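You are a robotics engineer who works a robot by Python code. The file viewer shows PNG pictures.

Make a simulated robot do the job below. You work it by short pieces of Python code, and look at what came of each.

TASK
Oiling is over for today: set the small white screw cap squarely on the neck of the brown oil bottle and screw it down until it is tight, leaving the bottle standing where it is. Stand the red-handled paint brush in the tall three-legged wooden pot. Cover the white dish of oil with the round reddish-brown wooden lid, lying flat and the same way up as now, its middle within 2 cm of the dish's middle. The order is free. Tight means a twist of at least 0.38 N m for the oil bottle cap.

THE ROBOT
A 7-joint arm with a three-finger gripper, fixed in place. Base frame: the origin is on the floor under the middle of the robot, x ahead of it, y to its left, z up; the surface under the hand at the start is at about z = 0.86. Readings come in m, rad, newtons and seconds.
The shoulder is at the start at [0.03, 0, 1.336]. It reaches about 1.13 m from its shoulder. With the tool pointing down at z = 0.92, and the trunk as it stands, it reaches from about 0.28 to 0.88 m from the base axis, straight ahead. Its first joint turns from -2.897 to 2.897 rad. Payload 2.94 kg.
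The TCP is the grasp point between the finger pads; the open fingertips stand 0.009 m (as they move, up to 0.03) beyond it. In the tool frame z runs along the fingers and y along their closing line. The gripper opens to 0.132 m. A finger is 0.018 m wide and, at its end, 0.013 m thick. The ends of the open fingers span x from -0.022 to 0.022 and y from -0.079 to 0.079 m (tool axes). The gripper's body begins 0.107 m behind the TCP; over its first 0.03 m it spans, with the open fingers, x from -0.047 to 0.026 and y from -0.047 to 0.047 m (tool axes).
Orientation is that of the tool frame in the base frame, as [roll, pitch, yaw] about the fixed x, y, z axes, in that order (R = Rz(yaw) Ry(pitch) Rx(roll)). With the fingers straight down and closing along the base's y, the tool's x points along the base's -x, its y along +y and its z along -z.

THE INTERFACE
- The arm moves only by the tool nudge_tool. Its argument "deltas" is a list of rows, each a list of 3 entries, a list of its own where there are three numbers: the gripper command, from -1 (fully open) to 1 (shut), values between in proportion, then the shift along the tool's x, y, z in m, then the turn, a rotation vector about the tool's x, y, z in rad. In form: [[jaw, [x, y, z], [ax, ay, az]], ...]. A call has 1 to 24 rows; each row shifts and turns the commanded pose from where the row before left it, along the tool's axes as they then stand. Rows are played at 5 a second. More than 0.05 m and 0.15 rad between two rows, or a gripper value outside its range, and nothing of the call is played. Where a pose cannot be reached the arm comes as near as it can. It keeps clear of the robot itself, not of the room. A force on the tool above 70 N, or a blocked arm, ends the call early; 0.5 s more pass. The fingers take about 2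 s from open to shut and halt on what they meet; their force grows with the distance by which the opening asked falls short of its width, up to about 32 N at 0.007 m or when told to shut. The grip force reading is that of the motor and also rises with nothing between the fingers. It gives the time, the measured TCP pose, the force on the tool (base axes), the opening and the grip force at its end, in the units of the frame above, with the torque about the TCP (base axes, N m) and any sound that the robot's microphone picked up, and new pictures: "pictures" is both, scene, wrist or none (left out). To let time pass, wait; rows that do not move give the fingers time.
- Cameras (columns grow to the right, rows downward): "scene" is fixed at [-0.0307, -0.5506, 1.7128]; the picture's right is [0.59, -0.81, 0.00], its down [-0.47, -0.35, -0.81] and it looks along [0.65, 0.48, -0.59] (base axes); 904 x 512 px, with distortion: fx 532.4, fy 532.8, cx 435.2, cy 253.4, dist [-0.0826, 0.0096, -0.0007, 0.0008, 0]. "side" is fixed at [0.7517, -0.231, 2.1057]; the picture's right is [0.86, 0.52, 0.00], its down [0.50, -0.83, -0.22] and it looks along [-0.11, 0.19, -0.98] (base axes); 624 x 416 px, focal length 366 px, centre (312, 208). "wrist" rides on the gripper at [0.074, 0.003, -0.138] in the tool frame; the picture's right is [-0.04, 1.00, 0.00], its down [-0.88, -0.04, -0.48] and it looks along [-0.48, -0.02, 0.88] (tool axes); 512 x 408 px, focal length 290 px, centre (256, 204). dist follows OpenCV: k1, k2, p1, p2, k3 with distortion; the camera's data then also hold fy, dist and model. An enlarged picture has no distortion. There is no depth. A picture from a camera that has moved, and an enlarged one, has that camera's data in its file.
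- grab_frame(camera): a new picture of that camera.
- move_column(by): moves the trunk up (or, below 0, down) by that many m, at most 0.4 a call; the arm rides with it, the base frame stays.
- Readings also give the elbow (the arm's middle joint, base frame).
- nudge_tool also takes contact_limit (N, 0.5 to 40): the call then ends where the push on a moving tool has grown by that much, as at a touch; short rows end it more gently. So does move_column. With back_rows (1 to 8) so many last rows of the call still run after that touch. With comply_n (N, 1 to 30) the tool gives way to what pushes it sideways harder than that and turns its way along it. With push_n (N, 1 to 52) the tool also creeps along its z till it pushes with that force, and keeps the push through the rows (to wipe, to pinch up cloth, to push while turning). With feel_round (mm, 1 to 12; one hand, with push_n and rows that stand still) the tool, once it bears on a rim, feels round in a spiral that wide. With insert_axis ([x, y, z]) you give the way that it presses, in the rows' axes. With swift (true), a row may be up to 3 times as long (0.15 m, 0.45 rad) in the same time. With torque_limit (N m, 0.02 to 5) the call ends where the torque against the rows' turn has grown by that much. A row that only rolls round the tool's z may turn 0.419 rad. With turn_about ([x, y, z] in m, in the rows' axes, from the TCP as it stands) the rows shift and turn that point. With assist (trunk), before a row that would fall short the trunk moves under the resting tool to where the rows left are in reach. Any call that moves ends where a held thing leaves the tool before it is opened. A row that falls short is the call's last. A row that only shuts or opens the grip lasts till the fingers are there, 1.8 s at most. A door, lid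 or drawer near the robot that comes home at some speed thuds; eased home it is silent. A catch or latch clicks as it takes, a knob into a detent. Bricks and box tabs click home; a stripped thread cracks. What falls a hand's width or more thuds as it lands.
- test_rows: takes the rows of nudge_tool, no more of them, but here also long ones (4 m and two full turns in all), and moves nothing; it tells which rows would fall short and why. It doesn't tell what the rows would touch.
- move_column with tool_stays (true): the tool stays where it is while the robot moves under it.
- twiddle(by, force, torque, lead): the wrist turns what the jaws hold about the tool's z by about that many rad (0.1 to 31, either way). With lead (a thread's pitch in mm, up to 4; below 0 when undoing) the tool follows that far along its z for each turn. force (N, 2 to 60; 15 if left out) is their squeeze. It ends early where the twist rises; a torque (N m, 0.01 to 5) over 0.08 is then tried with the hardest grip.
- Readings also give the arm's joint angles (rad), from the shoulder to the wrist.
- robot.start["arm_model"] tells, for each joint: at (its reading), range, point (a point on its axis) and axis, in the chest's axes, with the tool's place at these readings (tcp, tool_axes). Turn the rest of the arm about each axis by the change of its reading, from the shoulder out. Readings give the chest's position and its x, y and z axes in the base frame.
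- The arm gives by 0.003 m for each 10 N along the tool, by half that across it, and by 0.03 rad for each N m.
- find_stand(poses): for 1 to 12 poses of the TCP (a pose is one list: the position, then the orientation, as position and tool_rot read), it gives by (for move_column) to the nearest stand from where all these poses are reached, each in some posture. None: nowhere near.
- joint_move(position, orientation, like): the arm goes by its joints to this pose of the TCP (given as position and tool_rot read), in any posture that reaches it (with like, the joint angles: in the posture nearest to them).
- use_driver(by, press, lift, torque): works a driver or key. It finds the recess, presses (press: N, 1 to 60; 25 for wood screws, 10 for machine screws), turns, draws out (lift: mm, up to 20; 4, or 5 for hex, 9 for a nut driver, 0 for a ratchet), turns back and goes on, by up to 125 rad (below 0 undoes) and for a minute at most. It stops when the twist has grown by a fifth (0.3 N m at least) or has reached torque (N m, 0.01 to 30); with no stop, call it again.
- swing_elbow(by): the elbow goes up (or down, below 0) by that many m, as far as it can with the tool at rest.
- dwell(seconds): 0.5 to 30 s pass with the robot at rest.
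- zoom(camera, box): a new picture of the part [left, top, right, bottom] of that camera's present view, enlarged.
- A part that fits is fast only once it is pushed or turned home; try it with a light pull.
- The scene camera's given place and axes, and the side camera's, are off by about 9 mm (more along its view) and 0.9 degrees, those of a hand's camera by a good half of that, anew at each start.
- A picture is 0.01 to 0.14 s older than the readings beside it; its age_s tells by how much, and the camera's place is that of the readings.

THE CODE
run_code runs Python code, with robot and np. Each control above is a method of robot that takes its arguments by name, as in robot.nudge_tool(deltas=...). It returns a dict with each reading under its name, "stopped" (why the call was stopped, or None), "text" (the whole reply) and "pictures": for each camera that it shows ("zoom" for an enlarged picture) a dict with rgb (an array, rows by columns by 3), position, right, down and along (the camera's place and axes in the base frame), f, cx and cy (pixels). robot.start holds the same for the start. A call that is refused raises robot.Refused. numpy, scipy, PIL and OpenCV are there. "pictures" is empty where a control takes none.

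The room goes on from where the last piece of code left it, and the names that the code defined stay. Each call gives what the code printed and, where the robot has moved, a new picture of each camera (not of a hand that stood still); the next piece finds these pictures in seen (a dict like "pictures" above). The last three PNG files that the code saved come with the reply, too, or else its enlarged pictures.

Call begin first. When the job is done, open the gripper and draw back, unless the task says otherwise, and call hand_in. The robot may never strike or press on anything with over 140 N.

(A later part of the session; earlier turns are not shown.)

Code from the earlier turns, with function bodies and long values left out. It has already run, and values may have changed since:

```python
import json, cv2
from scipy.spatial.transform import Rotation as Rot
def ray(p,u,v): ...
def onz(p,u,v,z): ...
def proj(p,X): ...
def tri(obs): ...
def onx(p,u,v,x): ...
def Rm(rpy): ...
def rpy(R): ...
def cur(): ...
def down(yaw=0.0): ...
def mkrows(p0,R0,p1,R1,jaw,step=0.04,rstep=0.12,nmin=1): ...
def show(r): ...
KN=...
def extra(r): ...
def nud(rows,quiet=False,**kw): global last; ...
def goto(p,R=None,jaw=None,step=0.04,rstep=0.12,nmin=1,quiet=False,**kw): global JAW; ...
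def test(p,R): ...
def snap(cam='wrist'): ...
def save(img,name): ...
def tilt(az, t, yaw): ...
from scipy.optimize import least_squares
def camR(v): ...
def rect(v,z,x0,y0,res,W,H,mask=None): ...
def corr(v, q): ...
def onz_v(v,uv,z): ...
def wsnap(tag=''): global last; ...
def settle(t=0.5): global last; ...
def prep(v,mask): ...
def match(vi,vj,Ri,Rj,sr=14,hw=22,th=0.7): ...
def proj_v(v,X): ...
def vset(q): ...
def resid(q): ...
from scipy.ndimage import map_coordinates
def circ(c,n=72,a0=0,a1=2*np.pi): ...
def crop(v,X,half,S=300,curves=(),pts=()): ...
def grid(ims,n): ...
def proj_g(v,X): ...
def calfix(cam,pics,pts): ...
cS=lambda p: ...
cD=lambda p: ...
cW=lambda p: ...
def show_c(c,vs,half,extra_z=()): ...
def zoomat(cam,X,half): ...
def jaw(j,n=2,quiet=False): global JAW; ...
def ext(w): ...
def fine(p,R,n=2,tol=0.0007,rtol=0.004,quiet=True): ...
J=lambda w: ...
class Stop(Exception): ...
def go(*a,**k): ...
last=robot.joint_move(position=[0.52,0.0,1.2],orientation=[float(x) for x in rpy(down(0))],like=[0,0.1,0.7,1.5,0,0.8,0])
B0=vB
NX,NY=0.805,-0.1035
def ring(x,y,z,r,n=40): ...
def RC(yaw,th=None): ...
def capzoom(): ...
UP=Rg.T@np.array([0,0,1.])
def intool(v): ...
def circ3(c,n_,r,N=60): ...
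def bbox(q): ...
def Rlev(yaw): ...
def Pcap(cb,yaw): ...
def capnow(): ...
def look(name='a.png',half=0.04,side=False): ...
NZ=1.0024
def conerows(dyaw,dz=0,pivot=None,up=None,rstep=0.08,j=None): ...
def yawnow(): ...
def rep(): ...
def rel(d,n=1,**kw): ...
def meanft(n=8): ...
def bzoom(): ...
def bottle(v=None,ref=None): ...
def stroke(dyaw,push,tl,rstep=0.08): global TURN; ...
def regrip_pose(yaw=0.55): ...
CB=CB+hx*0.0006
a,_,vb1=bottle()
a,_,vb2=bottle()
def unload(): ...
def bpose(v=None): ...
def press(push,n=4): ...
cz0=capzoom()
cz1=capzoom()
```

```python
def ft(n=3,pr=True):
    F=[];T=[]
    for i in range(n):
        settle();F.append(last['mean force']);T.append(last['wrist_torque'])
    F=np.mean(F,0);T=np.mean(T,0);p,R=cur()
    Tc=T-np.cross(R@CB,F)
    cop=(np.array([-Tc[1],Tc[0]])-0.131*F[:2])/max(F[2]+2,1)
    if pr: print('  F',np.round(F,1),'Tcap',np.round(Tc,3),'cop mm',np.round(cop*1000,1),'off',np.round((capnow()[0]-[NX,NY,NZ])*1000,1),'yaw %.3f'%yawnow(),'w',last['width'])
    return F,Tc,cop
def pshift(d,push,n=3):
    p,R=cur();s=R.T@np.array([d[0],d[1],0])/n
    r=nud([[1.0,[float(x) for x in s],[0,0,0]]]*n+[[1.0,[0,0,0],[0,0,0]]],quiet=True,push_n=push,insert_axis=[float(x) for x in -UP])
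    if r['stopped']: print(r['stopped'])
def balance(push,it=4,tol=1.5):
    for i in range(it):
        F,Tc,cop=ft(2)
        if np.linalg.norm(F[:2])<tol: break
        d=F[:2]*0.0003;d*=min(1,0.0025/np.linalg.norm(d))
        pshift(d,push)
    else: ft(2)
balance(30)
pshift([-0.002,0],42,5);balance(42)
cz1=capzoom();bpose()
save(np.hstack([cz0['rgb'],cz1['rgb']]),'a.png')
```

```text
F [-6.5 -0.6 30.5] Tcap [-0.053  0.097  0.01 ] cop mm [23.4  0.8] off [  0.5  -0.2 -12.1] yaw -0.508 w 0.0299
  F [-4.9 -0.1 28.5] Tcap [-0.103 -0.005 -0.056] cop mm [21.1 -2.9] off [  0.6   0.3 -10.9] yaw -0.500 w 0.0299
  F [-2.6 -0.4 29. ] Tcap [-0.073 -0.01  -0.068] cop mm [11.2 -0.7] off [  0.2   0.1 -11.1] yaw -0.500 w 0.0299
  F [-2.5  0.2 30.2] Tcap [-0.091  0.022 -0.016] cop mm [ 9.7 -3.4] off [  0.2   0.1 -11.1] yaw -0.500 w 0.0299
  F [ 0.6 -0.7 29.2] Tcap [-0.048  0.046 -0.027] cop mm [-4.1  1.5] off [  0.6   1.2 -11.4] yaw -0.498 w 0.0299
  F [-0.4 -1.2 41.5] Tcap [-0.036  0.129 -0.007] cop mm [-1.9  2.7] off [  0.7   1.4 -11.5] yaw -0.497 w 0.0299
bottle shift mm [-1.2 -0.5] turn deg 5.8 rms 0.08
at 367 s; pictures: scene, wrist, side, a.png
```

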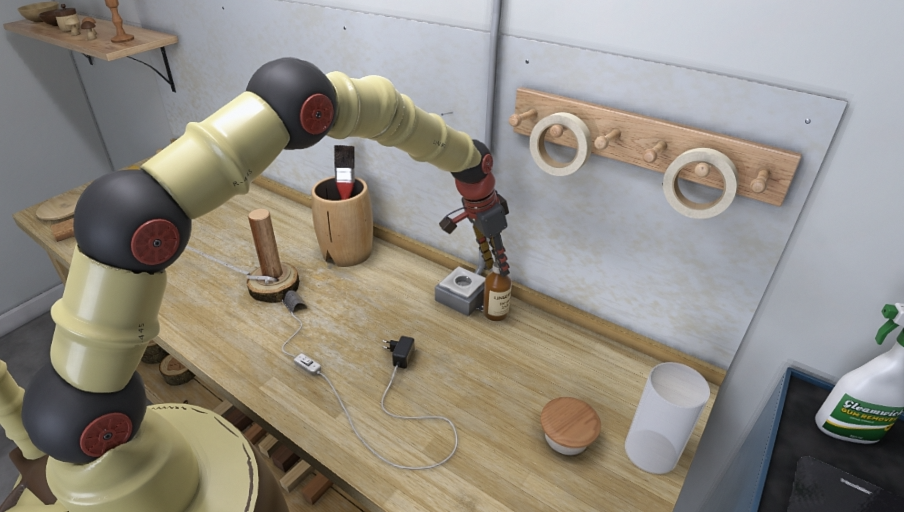

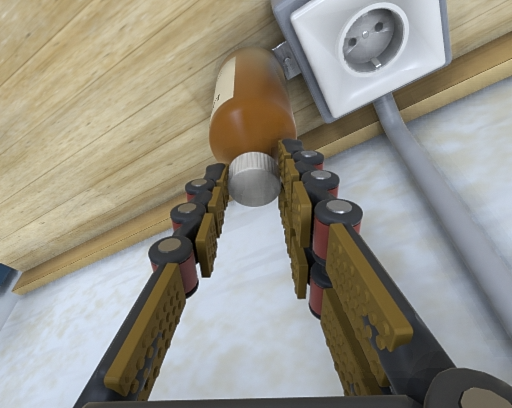

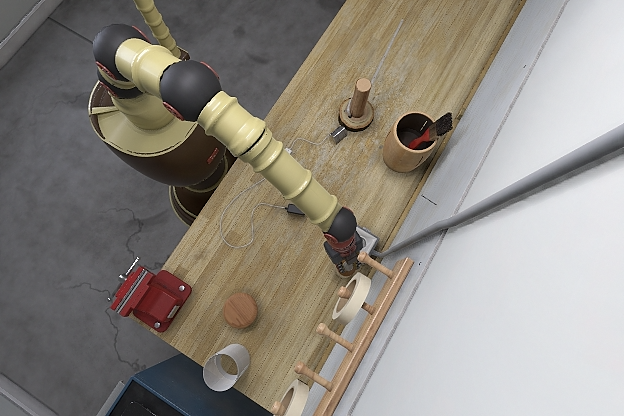

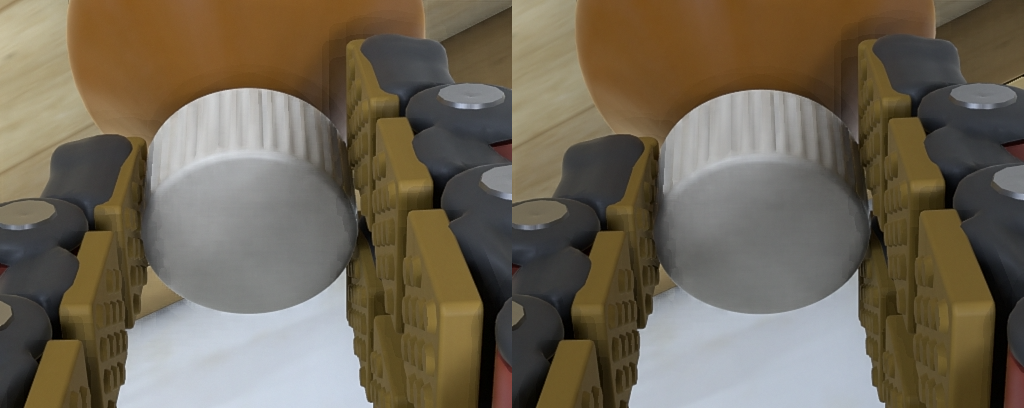

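```python
def tstep(dy,push,tl=0.5):
    nud(conerows(dy,rstep=0.02),quiet=True,push_n=push,insert_axis=[float(x) for x in -UP],torque_limit=tl)
    p,R=cur();Tc=np.array(last['wrist_torque'])-np.cross(R@CB,last['wrist_force'])
    print('end-of-step Tz %.3f'%Tc[2],'F',last['wrist_force'],last['stopped'])
    for l in last['text'].split('\n'):
        if not l.startswith(KN+('joints allow','mean force')): print('   |',l)
    F,Tc2,cop=ft(3);dd,ps,v=bpose()
    return max(Tc[2],Tc2[2]),ps
ps0=5.8
for i in range(5):
    tz,ps=tstep(-0.07,42)
    if tz>0.45 or ps<ps0-3.5 or last['stopped']: break
cz1=capzoom()
save(np.hstack([cz0['rgb'],cz1['rgb']]),'a.png')
```

```text
end-of-step Tz 0.271 F [-0.1, -1.9, 42.1] None
  F [ 0.6 -1.4 41.1] Tcap [-0.057  0.063  0.174] cop mm [-3.2  2.9] off [  0.7   1.4 -11.7] yaw -0.568 w 0.0299
bottle shift mm [-1.2 -0.5] turn deg 5.3 rms 0.08
end-of-step Tz 0.312 F [0.1, -2.1, 42.6] None
  F [-0.5 -2.8 41.7] Tcap [-0.058  0.044  0.214] cop mm [0.4 7. ] off [ -1.3   0.8 -11.4] yaw -0.631 w 0.0293
bottle shift mm [-1.2 -0.4] turn deg 4.7 rms 0.08
end-of-step Tz 0.341 F [-0.8, -3.3, 40.6] None
  F [-0.5 -2.  41.3] Tcap [-0.154  0.062  0.236] cop mm [0.2 2.5] off [ -0.1  -0.7 -12.5] yaw -0.703 w 0.0293
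bottle shift mm [-1.3 -0.3] turn deg 3.8 rms 0.08
end-of-step Tz 0.369 F [-1.8, -2.4, 41.9] None
  F [-0.3 -2.  41.4] Tcap [-0.163  0.107  0.278] cop mm [-1.4  2.2] off [ -0.4  -1.3 -13.7] yaw -0.771 w 0.0293
bottle shift mm [-1.4 -0.3] turn deg 2.8 rms 0.08
end-of-step Tz 0.394 F [-1.5, -1.7, 42.9] None
  F [-1.  -1.7 42.4] Tcap [-0.141  0.116  0.269] cop mm [0.3 1.8] off [ -0.3  -0.6 -13.5] yaw -0.844 w 0.0293
bottle shift mm [-1.3  0. ] turn deg 0.0 rms 0.07
at 381 s; pictures: scene, wrist, side, a.png
```

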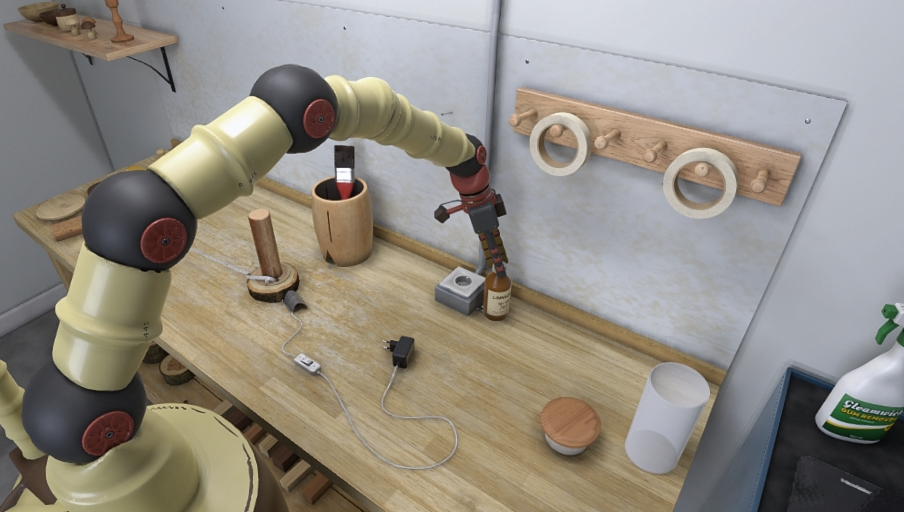

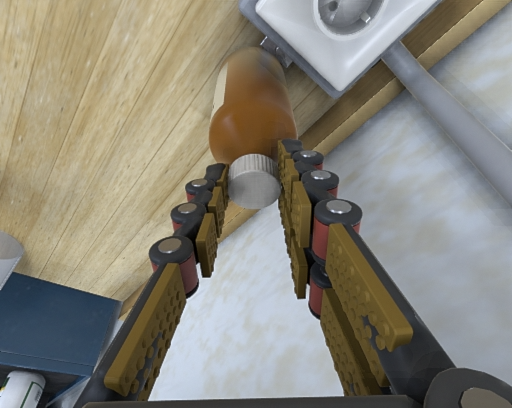

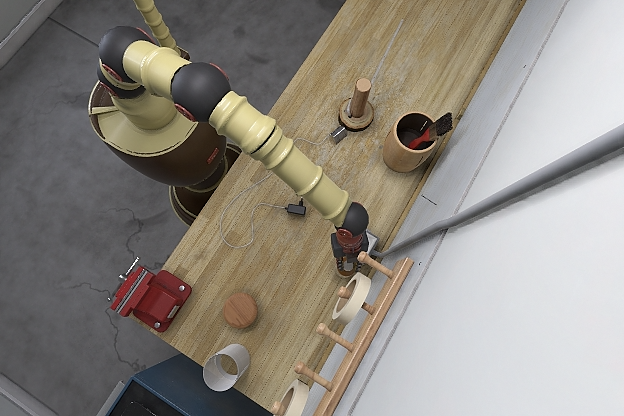

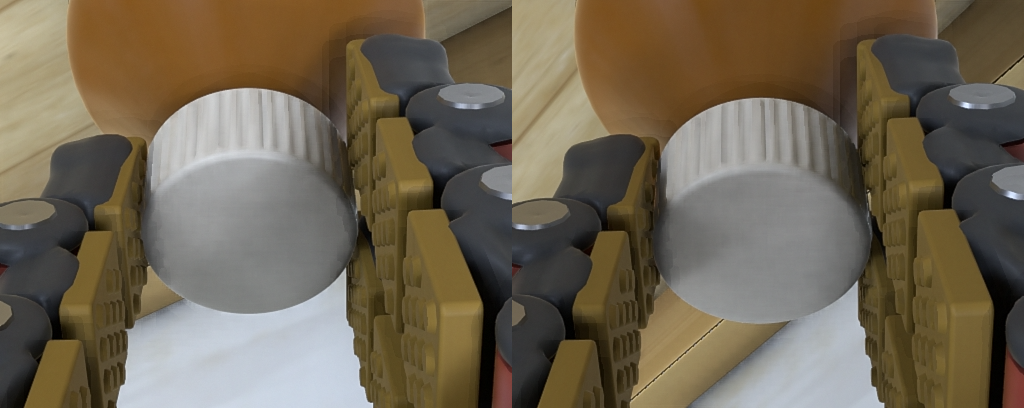

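```python
def capedges(v):
    g=v['rgb'].astype(float);sat=g.max(2)-g.min(2)
    col=sat[:,225:275].mean(1);top=np.argmax((col<25)&(np.arange(len(col))>40))
    return top
print(capedges(cz0),capedges(cz1))
s0=zoomat('scene',[NX,NY,NZ],0.045)
pshift([-0.001,-0.0005],52,5);balance(52,it=3)
cz2=capzoom();print(capedges(cz2));bpose()
s1=zoomat('scene',[NX,NY,NZ],0.045)
save(np.hstack([cz0['rgb'],cz1['rgb'],cz2['rgb']]),'a.png')
save(grid([crop(v,[NX,NY,NZ-0.005],0.04,600) for v in (s0,s1)],2),'b.png')
```

```text
89 99
  F [ 0.2 -2.2 52. ] Tcap [-0.102  0.2    0.08 ] cop mm [-4.3  3.3] off [ -0.3  -0.6 -13.7] yaw -0.850 w 0.0293
  F [-0.7  0.  51.5] Tcap [-0.189  0.178  0.017] cop mm [-1.7 -3.6] off [ -0.3  -0.7 -13.8] yaw -0.846 w 0.0293
100
bottle shift mm [-1.3 -0.1] turn deg -0.3 rms 0.07
at 385 s; pictures: scene, wrist, side, a.png, b.png
```

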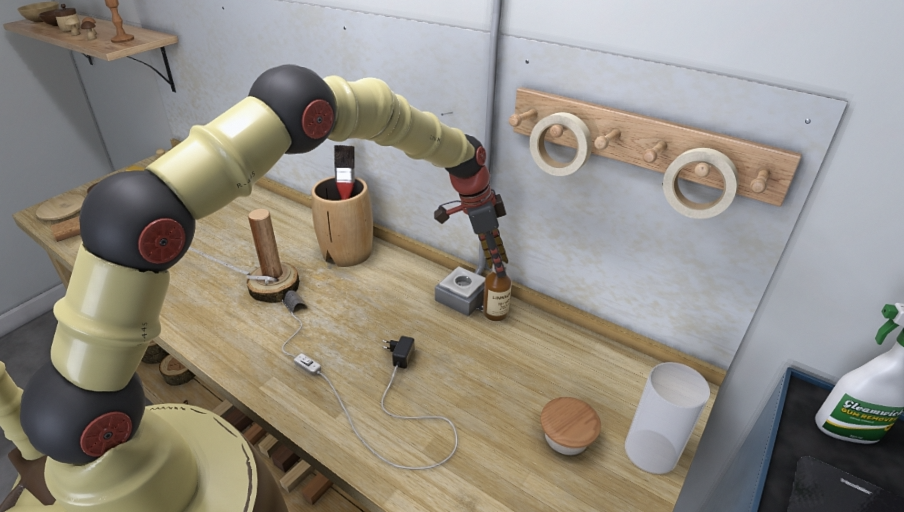

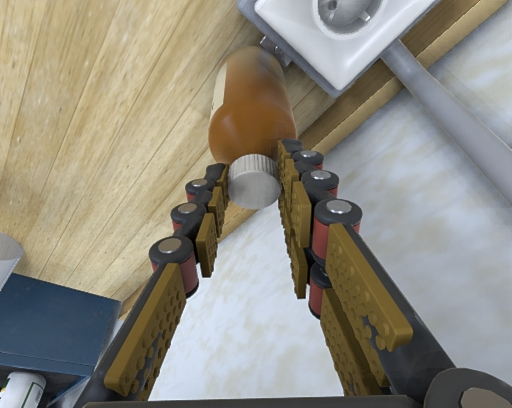

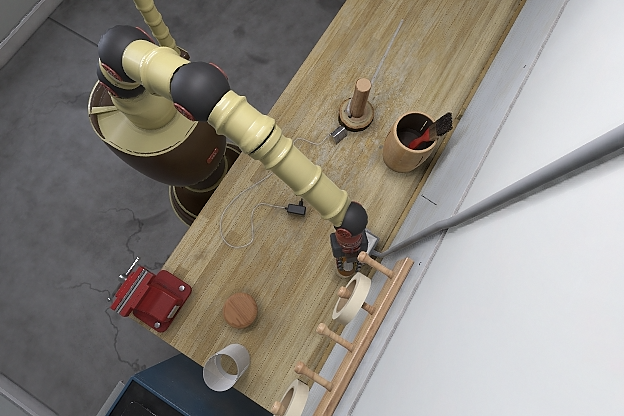

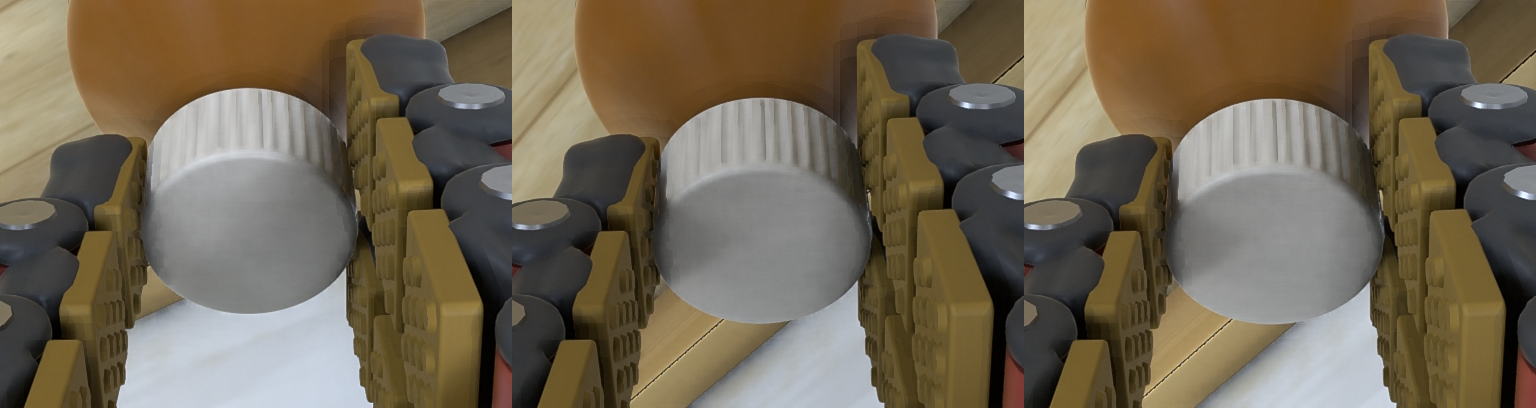

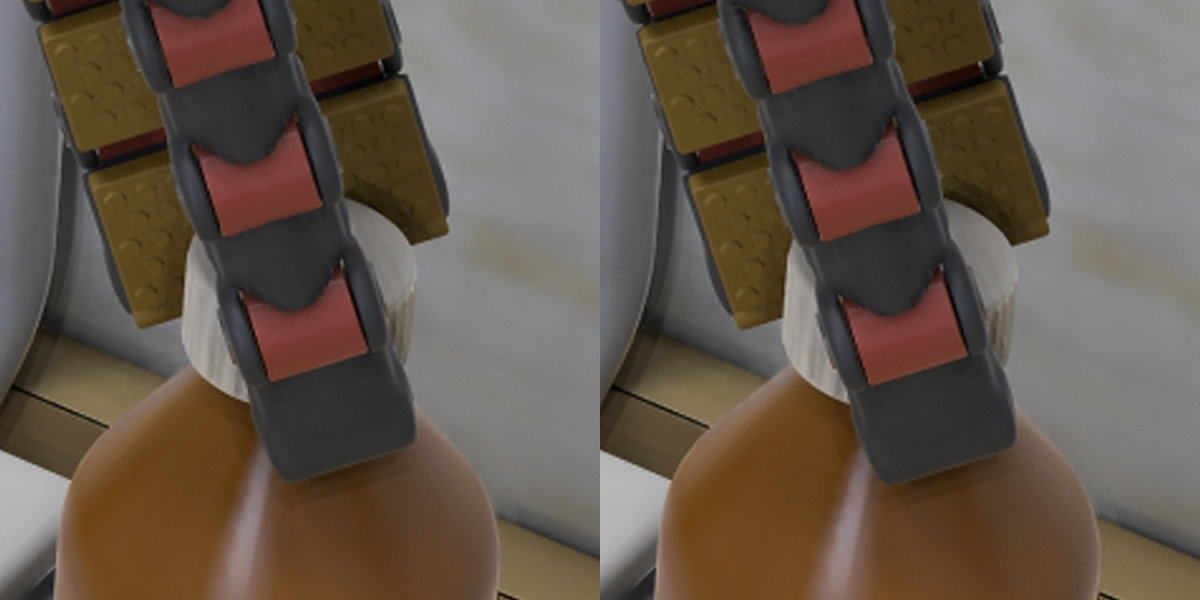

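```python
czs=[cz2]
for i in range(4):
    tz,ps=tstep(-0.07,52)
    czs.append(capzoom());print('cap edge',capedges(czs[-1]))
    if tz>0.5 or ps<-8 or last['stopped'] or capedges(czs[-1])>118: break
save(grid([c_['rgb'] for c_ in czs],3),'a.png')
```

```text
end-of-step Tz 0.309 F [-0.6, 0.7, 51.1] None
  F [-0.1  0.8 50.8] Tcap [-0.206  0.207  0.223] cop mm [-3.6 -6. ] off [  0.1  -0.9 -15.9] yaw -0.908 w 0.0293
bottle shift mm [-1.3 -0.2] turn deg -1.0 rms 0.07
cap edge 107
end-of-step Tz 0.322 F [1.9, -2.1, 47.0] None
  F [ 1.4 -2.2 47.4] Tcap [-0.082  0.474  0.221] cop mm [-13.3   4.2] off [  0.   -0.2 -20.4] yaw -0.983 w 0.0291
bottle shift mm [-1.6 -0.1] turn deg -1.8 rms 0.06
cap edge 127
at 391 s; pictures: scene, wrist, side, a.png
```

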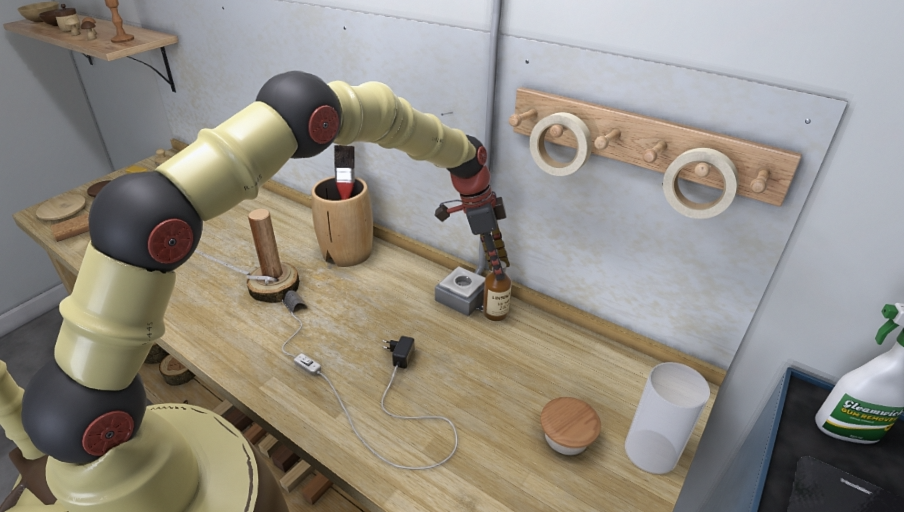

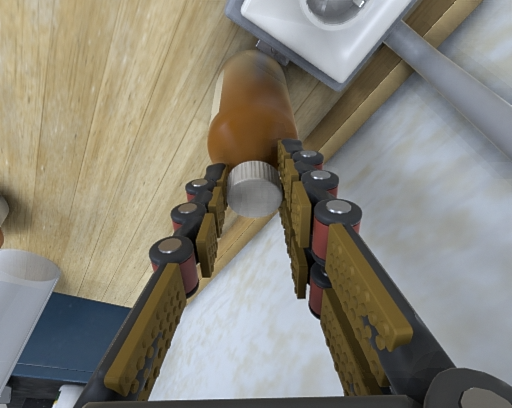

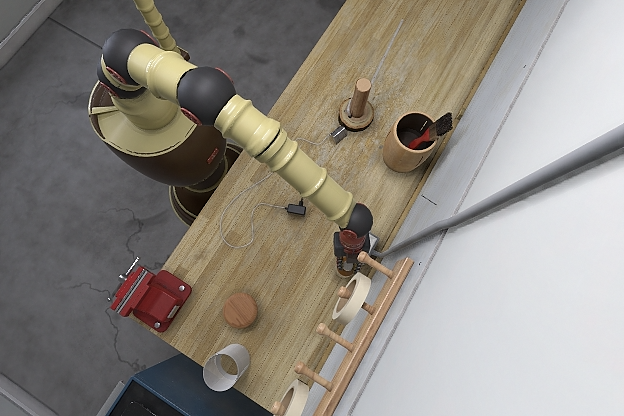

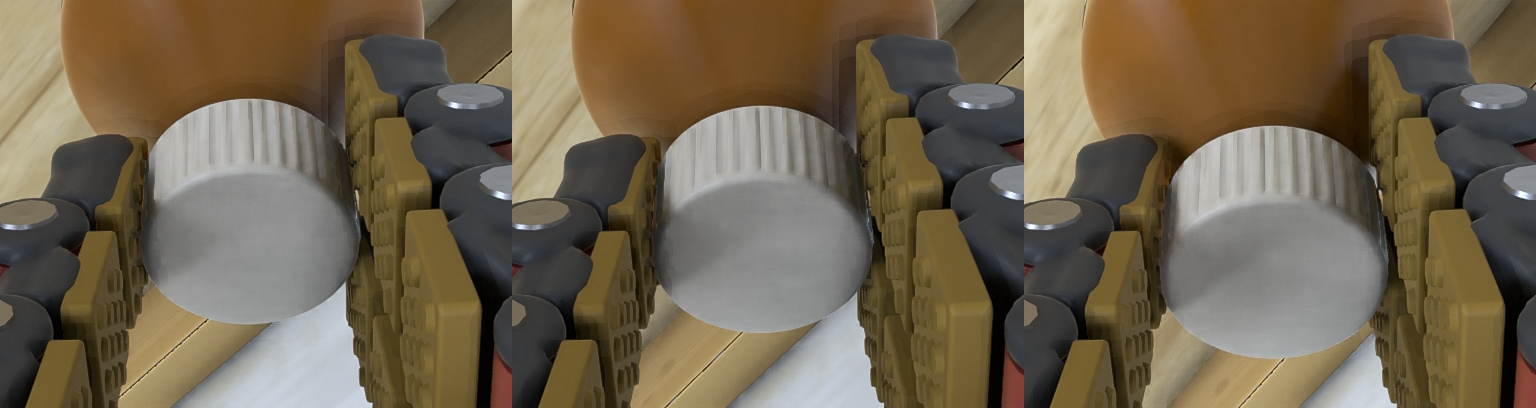

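```python
def unload2():
    for i in range(10):
        F,Tc,cop=ft(1)
        if F[2]<1.5 and np.linalg.norm(F[:2])<1.5: break
        dz=np.clip(F[2]*0.00033,-0.001,0.005)
        d=np.array([F[0]*0.0003+dz*0.42,F[1]*0.0003,dz])
        rel(d,3)
unload2()
jaw(J(0.046),4,quiet=True);settle();rep()
bpose()
rel([0,0,0.009],3);settle();rep()
nud(conerows(0.2-yawnow(),rstep=0.1),quiet=True,contact_limit=4);settle();rep()
L8=look(half=0.035,name='a.png')
```

```text
F [ 1.6 -2.2 47.3] Tcap [-0.094  0.452  0.083] cop mm [-13.3   3.8] off [  0.   -0.2 -20.4] yaw -0.983 w 0.0291
  F [-2.  -0.7 40.4] Tcap [-0.114  0.335  0.111] cop mm [-1.6 -0.7] off [  0.2  -0.2 -20.5] yaw -0.990 w 0.0291
  F [-3.6  0.8 33.6] Tcap [-0.155  0.102  0.061] cop mm [10.3 -7.3] off [  0.9   0.4 -21. ] yaw -0.986 w 0.0291
  F [-3.3  0.4 26. ] Tcap [-0.184  0.017  0.022] cop mm [14.8 -8.5] off [  0.9   0.4 -20.9] yaw -0.992 w 0.0291
  F [-2.  -0.6 19.2] Tcap [-0.145 -0.077  0.011] cop mm [16.  -3.1] off [  1.    0.5 -20.9] yaw -0.992 w 0.0291
  F [-1.9 -0.1 12. ] Tcap [-0.1   -0.094 -0.022] cop mm [24.1 -6.5] off [  0.8  -1.3 -20.6] yaw -0.992 w 0.0291
  F [-0.3  0.   5.8] Tcap [-0.078 -0.106  0.011] cop mm [ 18.8 -10.3] off [  0.9  -1.5 -20.5] yaw -0.991 w 0.0291
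  F [0.5 0.5 1.8] Tcap [ 0.032 -0.18   0.026] cop mm [ 31.8 -10.3] off [  0.3  -1.8 -19.9] yaw -0.992 w 0.0291
  F [1.  0.8 2.2] Tcap [ 0.005 -0.095  0.043] cop mm [ -7.  -25.1] off [  0.2  -1.8 -19.9] yaw -0.992 w 0.0291
  F [ 0.5  0.2 -0. ] Tcap [ 0.034 -0.047 -0.023] cop mm [-7.3  1.7] off [  0.7  -1.8 -19.8] yaw -0.993 w 0.0291
yaw -0.99 cap off [  0.4  -1.9 -19.6] tilt [-0.002 -0.004] F [0.0, -0.6, -0.1] T [0.01, -0.02, 0.02] w 0.0461 q [0.058, 0.66, 0.475, 1.016, -0.295, 0.84, 1.117] None
bottle shift mm [-1.9 -0.3] turn deg -2.7 rms 0.07
yaw -0.99 cap off [  2.1  -1.4 -11.2] tilt [-0.002 -0.004] F [-0.1, 0.2, 0.4] T [0.0, -0.03, -0.02] w 0.0461 q [0.058, 0.651, 0.469, 1.018, -0.293, 0.85, 1.112] None
yaw 0.20 cap off [  1.2  -1.7 -10.6] tilt [0.001 0.002] F [0.0, -0.8, -0.6] T [0.01, 0.01, 0.0] w 0.0461 q [0.173, 0.592, 0.489, 1.107, 0.154, 0.696, -0.48] None
cap bottom [ 0.8062 -0.1052  0.9918] off mm [  1.1827  -1.7474 -10.5831] tilt [0.0006 0.0021]
at 409 s; pictures: scene, wrist, side, a.png
```

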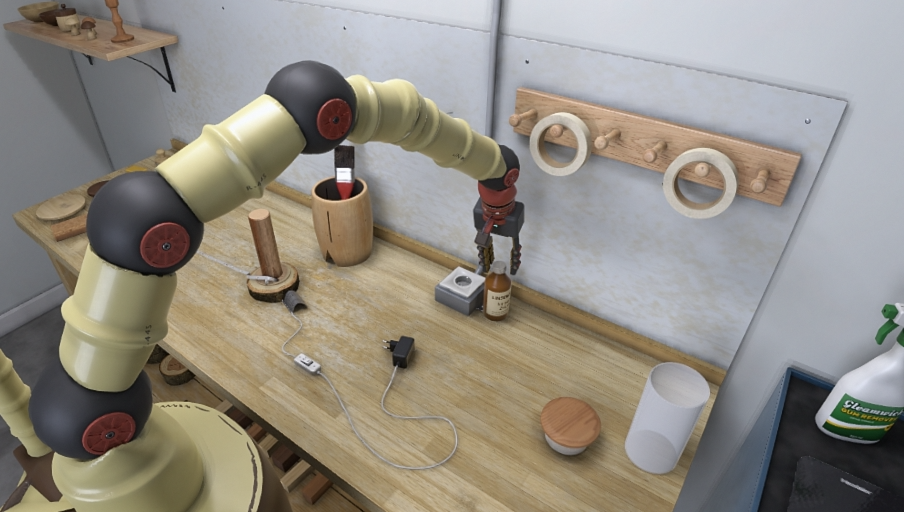

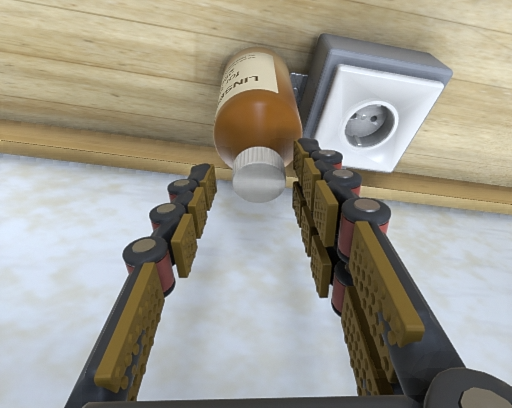

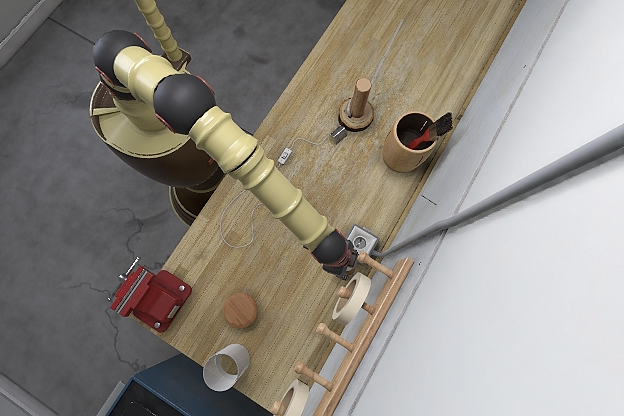

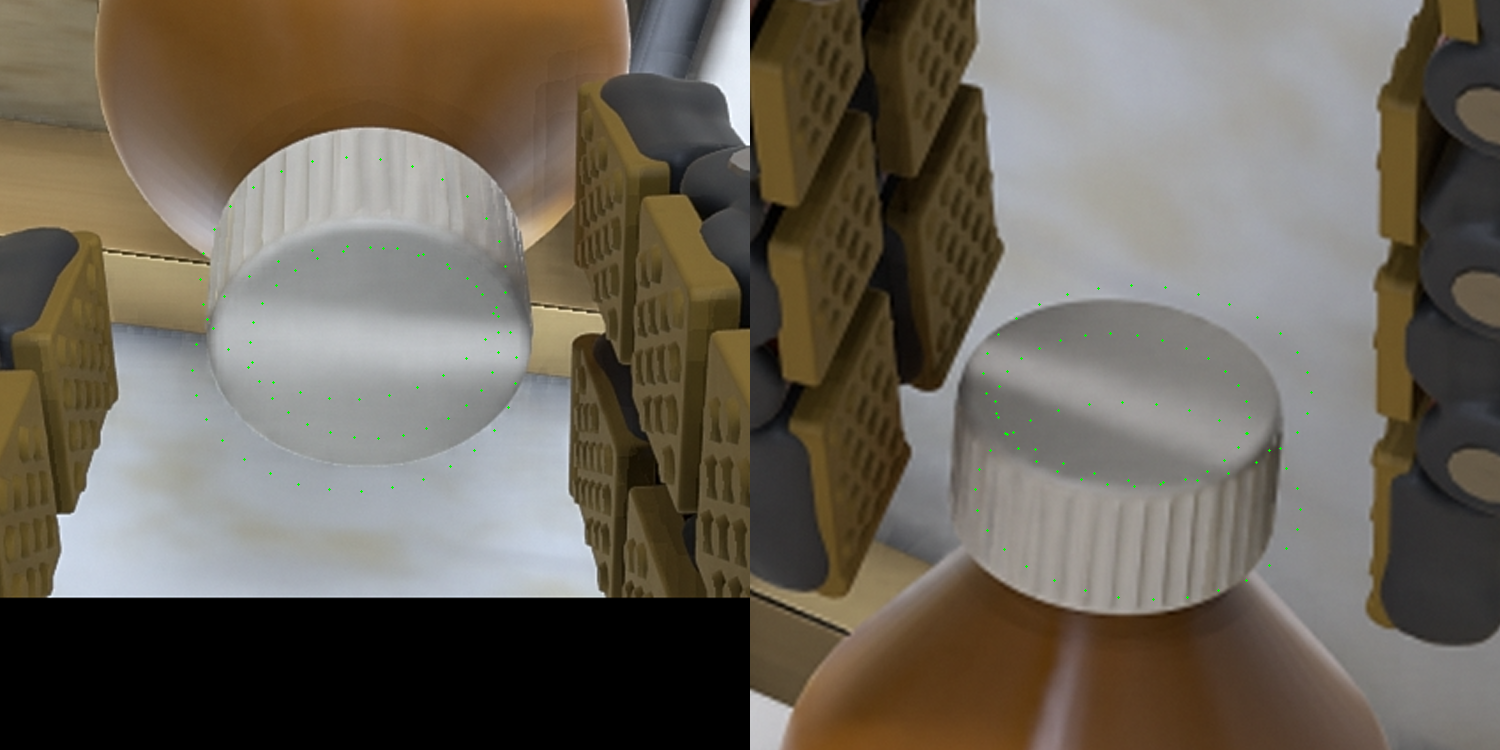

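```python
rel([-0.0036,0.0019,0.0],3);settle();rep()
c0=capzoom()
jaw(J(0.035),2,quiet=True);jaw(1,4,quiet=True);settle();rep()
c1=capzoom()
def padj(d,rv,push,n=3):
    # shift d and small turn rv (base axes) about the cap, keeping the push
    p,R=cur();r=R.T@np.array(rv,float)/n;c=CB+UP*0.007
    s=R.T@np.array([d[0],d[1],0])/n+c-Rot.from_rotvec(r).apply(c)
    q=nud([[1.0,[float(x) for x in s],[float(x) for x in r]]]*n+[[1.0,[0,0,0],[0,0,0]]],quiet=True,push_n=push,insert_axis=[float(x) for x in -UP])
    if q['stopped']: print(q['stopped'])
def balance2(push,it=4,tol=1.0,ttol=0.07):
    for i in range(it+1):
        F,Tc,cop=ft(3)
        if i==it or (np.linalg.norm(F[:2])<tol and np.linalg.norm(Tc[:2])<ttol): break
        d=F[:2]*0.0004;d*=min(1,0.0025/np.linalg.norm(d))
        padj(d,[np.clip(Tc[0]*0.04,-0.01,0.01),np.clip(Tc[1]*0.04,-0.01,0.01),0],push)
padj([-0.002,0],[0,0,0],15,4);ft(1)
padj([-0.0035,0],[0,0,0],30,4);ft(1)
padj([-0.003,0],[0,0,0],43,4)
balance2(43);bpose()
c2=capzoom();print(capedges(c1),capedges(c2))
save(np.hstack([c0['rgb'],c1['rgb'],c2['rgb']]),'a.png')
```

```text
yaw 0.20 cap off [ -2.4  -0.2 -11.8] tilt [0.001 0.002] F [0.9, 0.8, 0.4] T [-0.01, 0.03, -0.02] w 0.0461 q [0.171, 0.579, 0.494, 1.119, 0.154, 0.689, -0.478] None
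yaw 0.20 cap off [ -2.3  -0.3 -12.1] tilt [-0.001 -0.004] F [-0.7, 0.6, -0.3] T [-0.01, -0.03, 0.01] w 0.0293 q [0.173, 0.576, 0.496, 1.122, 0.164, 0.684, -0.489] None
  F [-1.   0.7 16.3] Tcap [0.066 0.147 0.024] cop mm [-0.5 -1.4] off [ -2.4  -1.  -12.5] yaw 0.198 w 0.0293
  F [ 0.   1.2 30. ] Tcap [ 0.031  0.218 -0.017] cop mm [-7. -4.] off [ -2.4  -1.  -12.6] yaw 0.202 w 0.0293
  F [ 0.8  0.9 42.6] Tcap [0.06  0.117 0.013] cop mm [-5.  -1.4] off [ -2.5  -0.8 -11.5] yaw 0.200 w 0.0293
  F [ 1.   0.9 42.1] Tcap [0.069 0.097 0.01 ] cop mm [-5.3 -1. ] off [ -2.6  -0.9 -11.5] yaw 0.200 w 0.0293
  F [ 0.4 -1.3 43.8] Tcap [-0.019  0.067  0.015] cop mm [-2.5  3.2] off [ -2.4  -0.7 -11.6] yaw 0.196 w 0.0293
  F [-0.3 -0.1 42.7] Tcap [0.003 0.108 0.016] cop mm [-1.6  0.3] off [ -2.3  -0.7 -11.6] yaw 0.198 w 0.0293
  F [ 0.8  0.6 42.8] Tcap [-0.019 -0.029  0.035] cop mm [-1.7 -2.3] off [ -2.4  -0.8 -11.7] yaw 0.199 w 0.0293
bottle shift mm [-1.9 -0.6] turn deg -2.6 rms 0.07
90 93
at 431 s; pictures: scene, wrist, side, a.png
```

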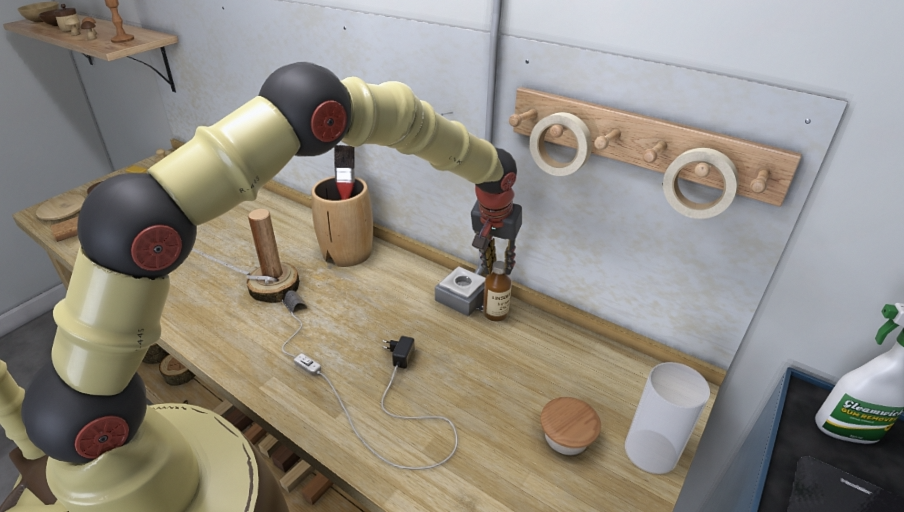

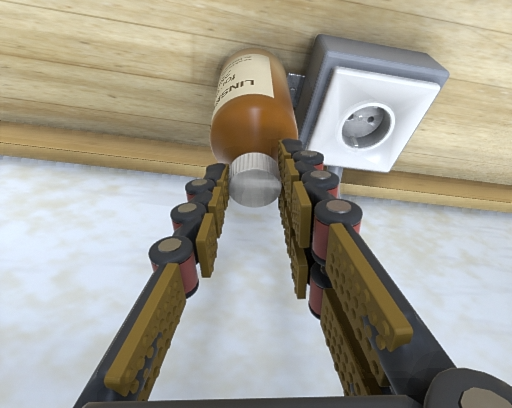

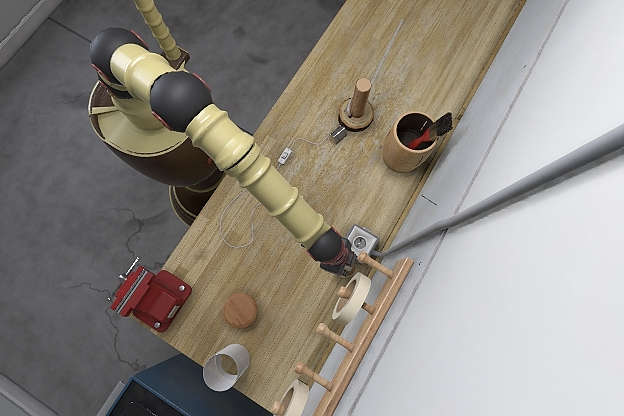

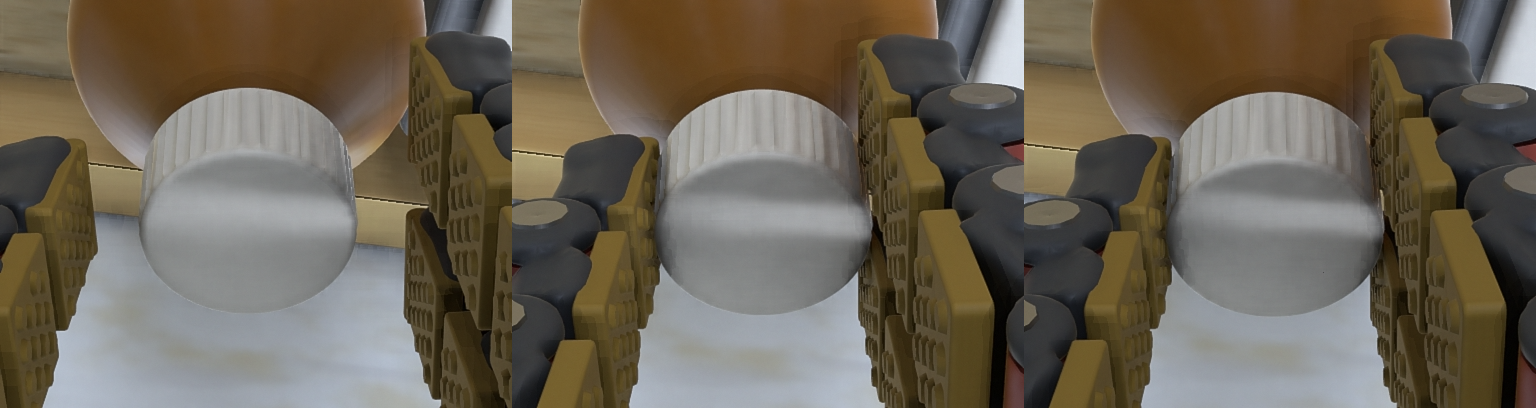

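```python
log=[]
def tq(dy,push,tl=0.6,rstep=0.02,pics=True):
    t0=last['t']
    nud(conerows(dy,rstep=rstep),quiet=True,push_n=push,insert_axis=[float(x) for x in -UP],torque_limit=tl)
    p,R=cur();Tc=np.array(last['wrist_torque'])-np.cross(R@CB,last['wrist_force'])
    print('push',push,'Tcap',np.round(Tc,3),'F',last['wrist_force'],'yaw %.3f'%yawnow(),'z %.1f'%((capnow()[0][2]-NZ)*1000),'w',last['width'],'dt %.1f'%(last['t']-t0),last['stopped'])
    for l in last['text'].split('\n'):
        if not l.startswith(KN+('joints allow','mean force')): print('   |',l)
    c=capzoom();e=capedges(c);dd,ps,v=bpose();print('   cap edge',e);log.append((Tc[2],e,ps,c))
    return Tc[2],e,ps
for dy,N in [(-0.12,43),(-0.1,44),(-0.1,45),(-0.1,46)]:
    tz,e,ps=tq(dy,N)
    if e>112 or ps<-22 or last['stopped']: break
save(grid([c2['rgb']]+[l[3]['rgb'] for l in log],3),'a.png')
```

```text
push 43 Tcap [-0.075 -0.048  0.247] F [0.0, 0.5, 41.5] yaw 0.091 z -13.0 w 0.029 dt 2.5 None
bottle shift mm [-2.  -0.6] turn deg -5.4 rms 0.09
   cap edge 103
push 44 Tcap [-0.14  -0.073  0.363] F [-0.1, -0.5, 43.0] yaw -0.002 z -15.8 w 0.029 dt 1.4 None
bottle shift mm [-1.8 -0.4] turn deg -7.6 rms 0.11
   cap edge 110
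push 45 Tcap [-0.095 -0.114  0.418] F [-1.4, -1.5, 44.3] yaw -0.100 z -16.7 w 0.029 dt 1.3 None
bottle shift mm [-1.7 -0.4] turn deg -10.9 rms 0.15
   cap edge 113
at 436 s; pictures: scene, wrist, side, a.png
```

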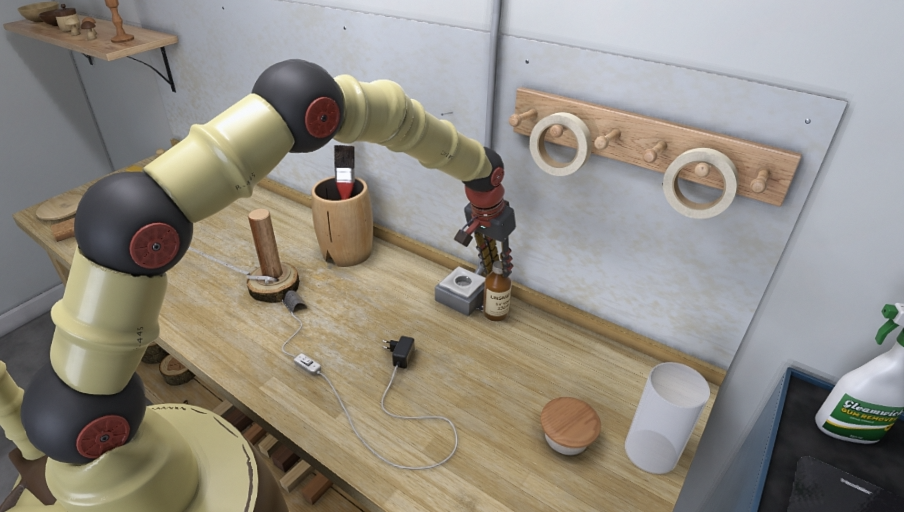

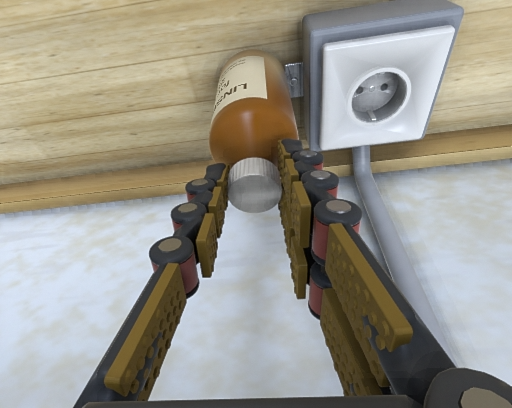

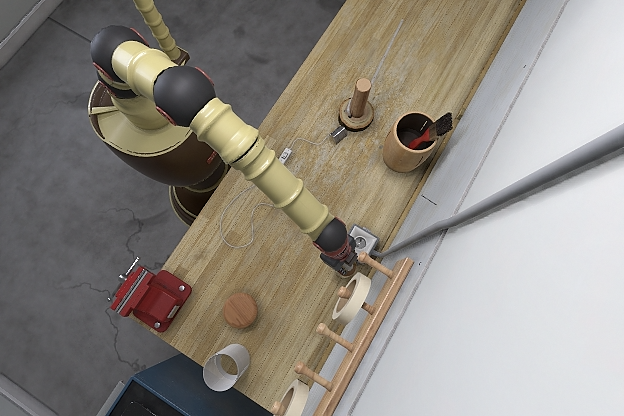

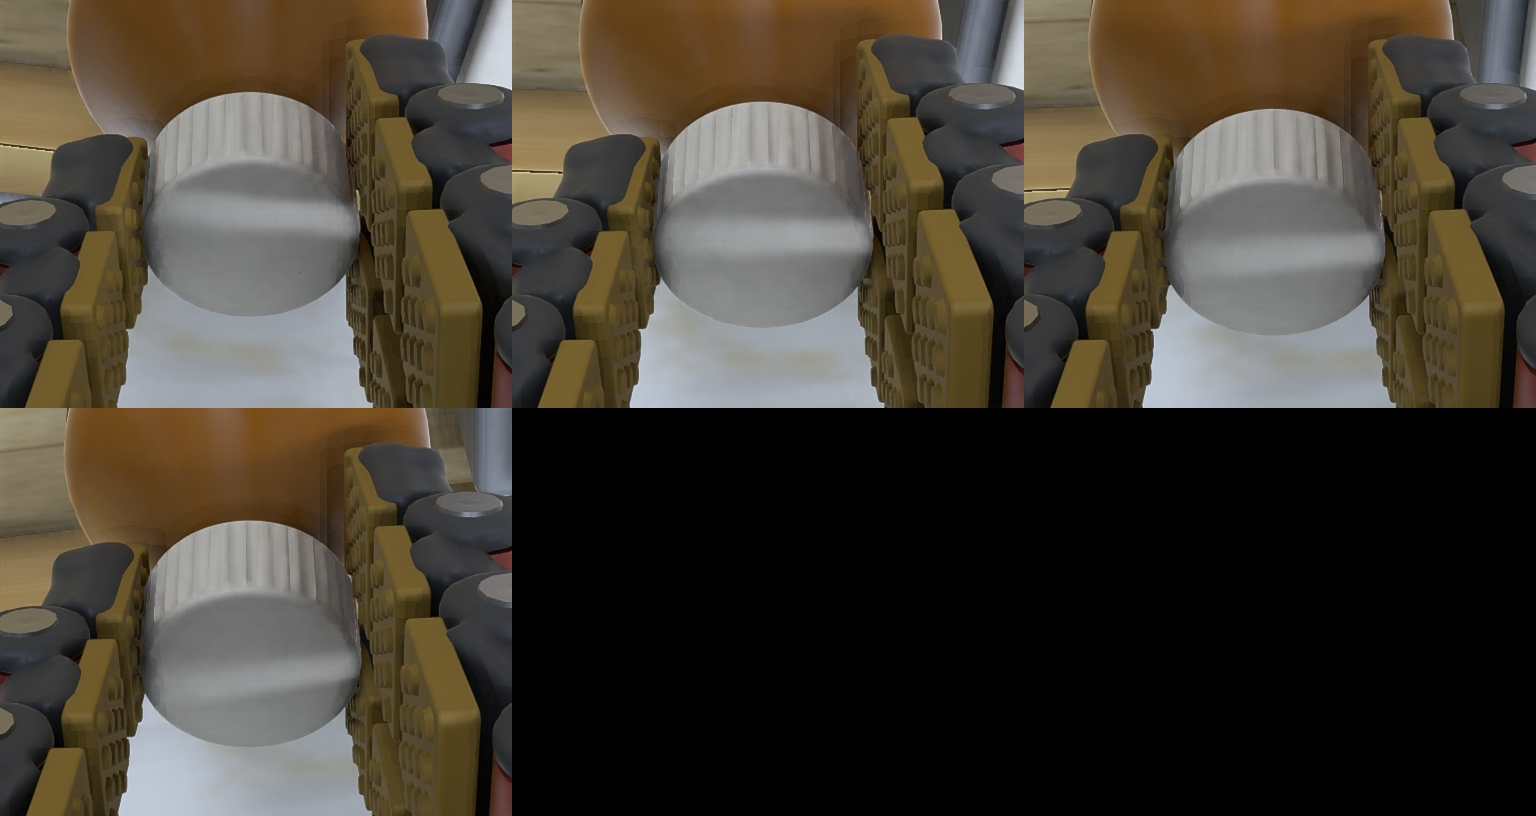

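```python
log=[]
for dy,N in [(-0.1,46),(-0.1,47),(-0.08,48)]:
    tz,e,ps=tq(dy,N)
    if e>122 or ps<-22 or last['stopped']: break
s1=zoomat('scene',[NX,NY,NZ],0.045)
save(grid([l[3]['rgb'] for l in log],3),'a.png')
save(crop(s1,[NX,NY,NZ-0.008],0.04,700),'b.png')
```

```text
push 46 Tcap [-0.158 -0.08   0.425] F [-0.6, 0.9, 45.9] yaw -0.203 z -18.1 w 0.0288 dt 1.3 None
bottle shift mm [-1.6 -0.4] turn deg -14.8 rms 0.19
   cap edge 117
push 47 Tcap [-0.126 -0.077  0.455] F [-0.3, -2.6, 46.1] yaw -0.300 z -18.3 w 0.0288 dt 1.3 None
bottle shift mm [-1.5 -0.1] turn deg -19.4 rms 0.25
   cap edge 120
push 48 Tcap [-0.204 -0.033  0.39 ] F [0.5, -1.8, 48.5] yaw -0.380 z -18.6 w 0.0292 dt 1.2 None
bottle shift mm [-1.5  0.2] turn deg -22.7 rms 0.30
   cap edge 123
at 440 s; pictures: scene, wrist, side, a.png, b.png
```

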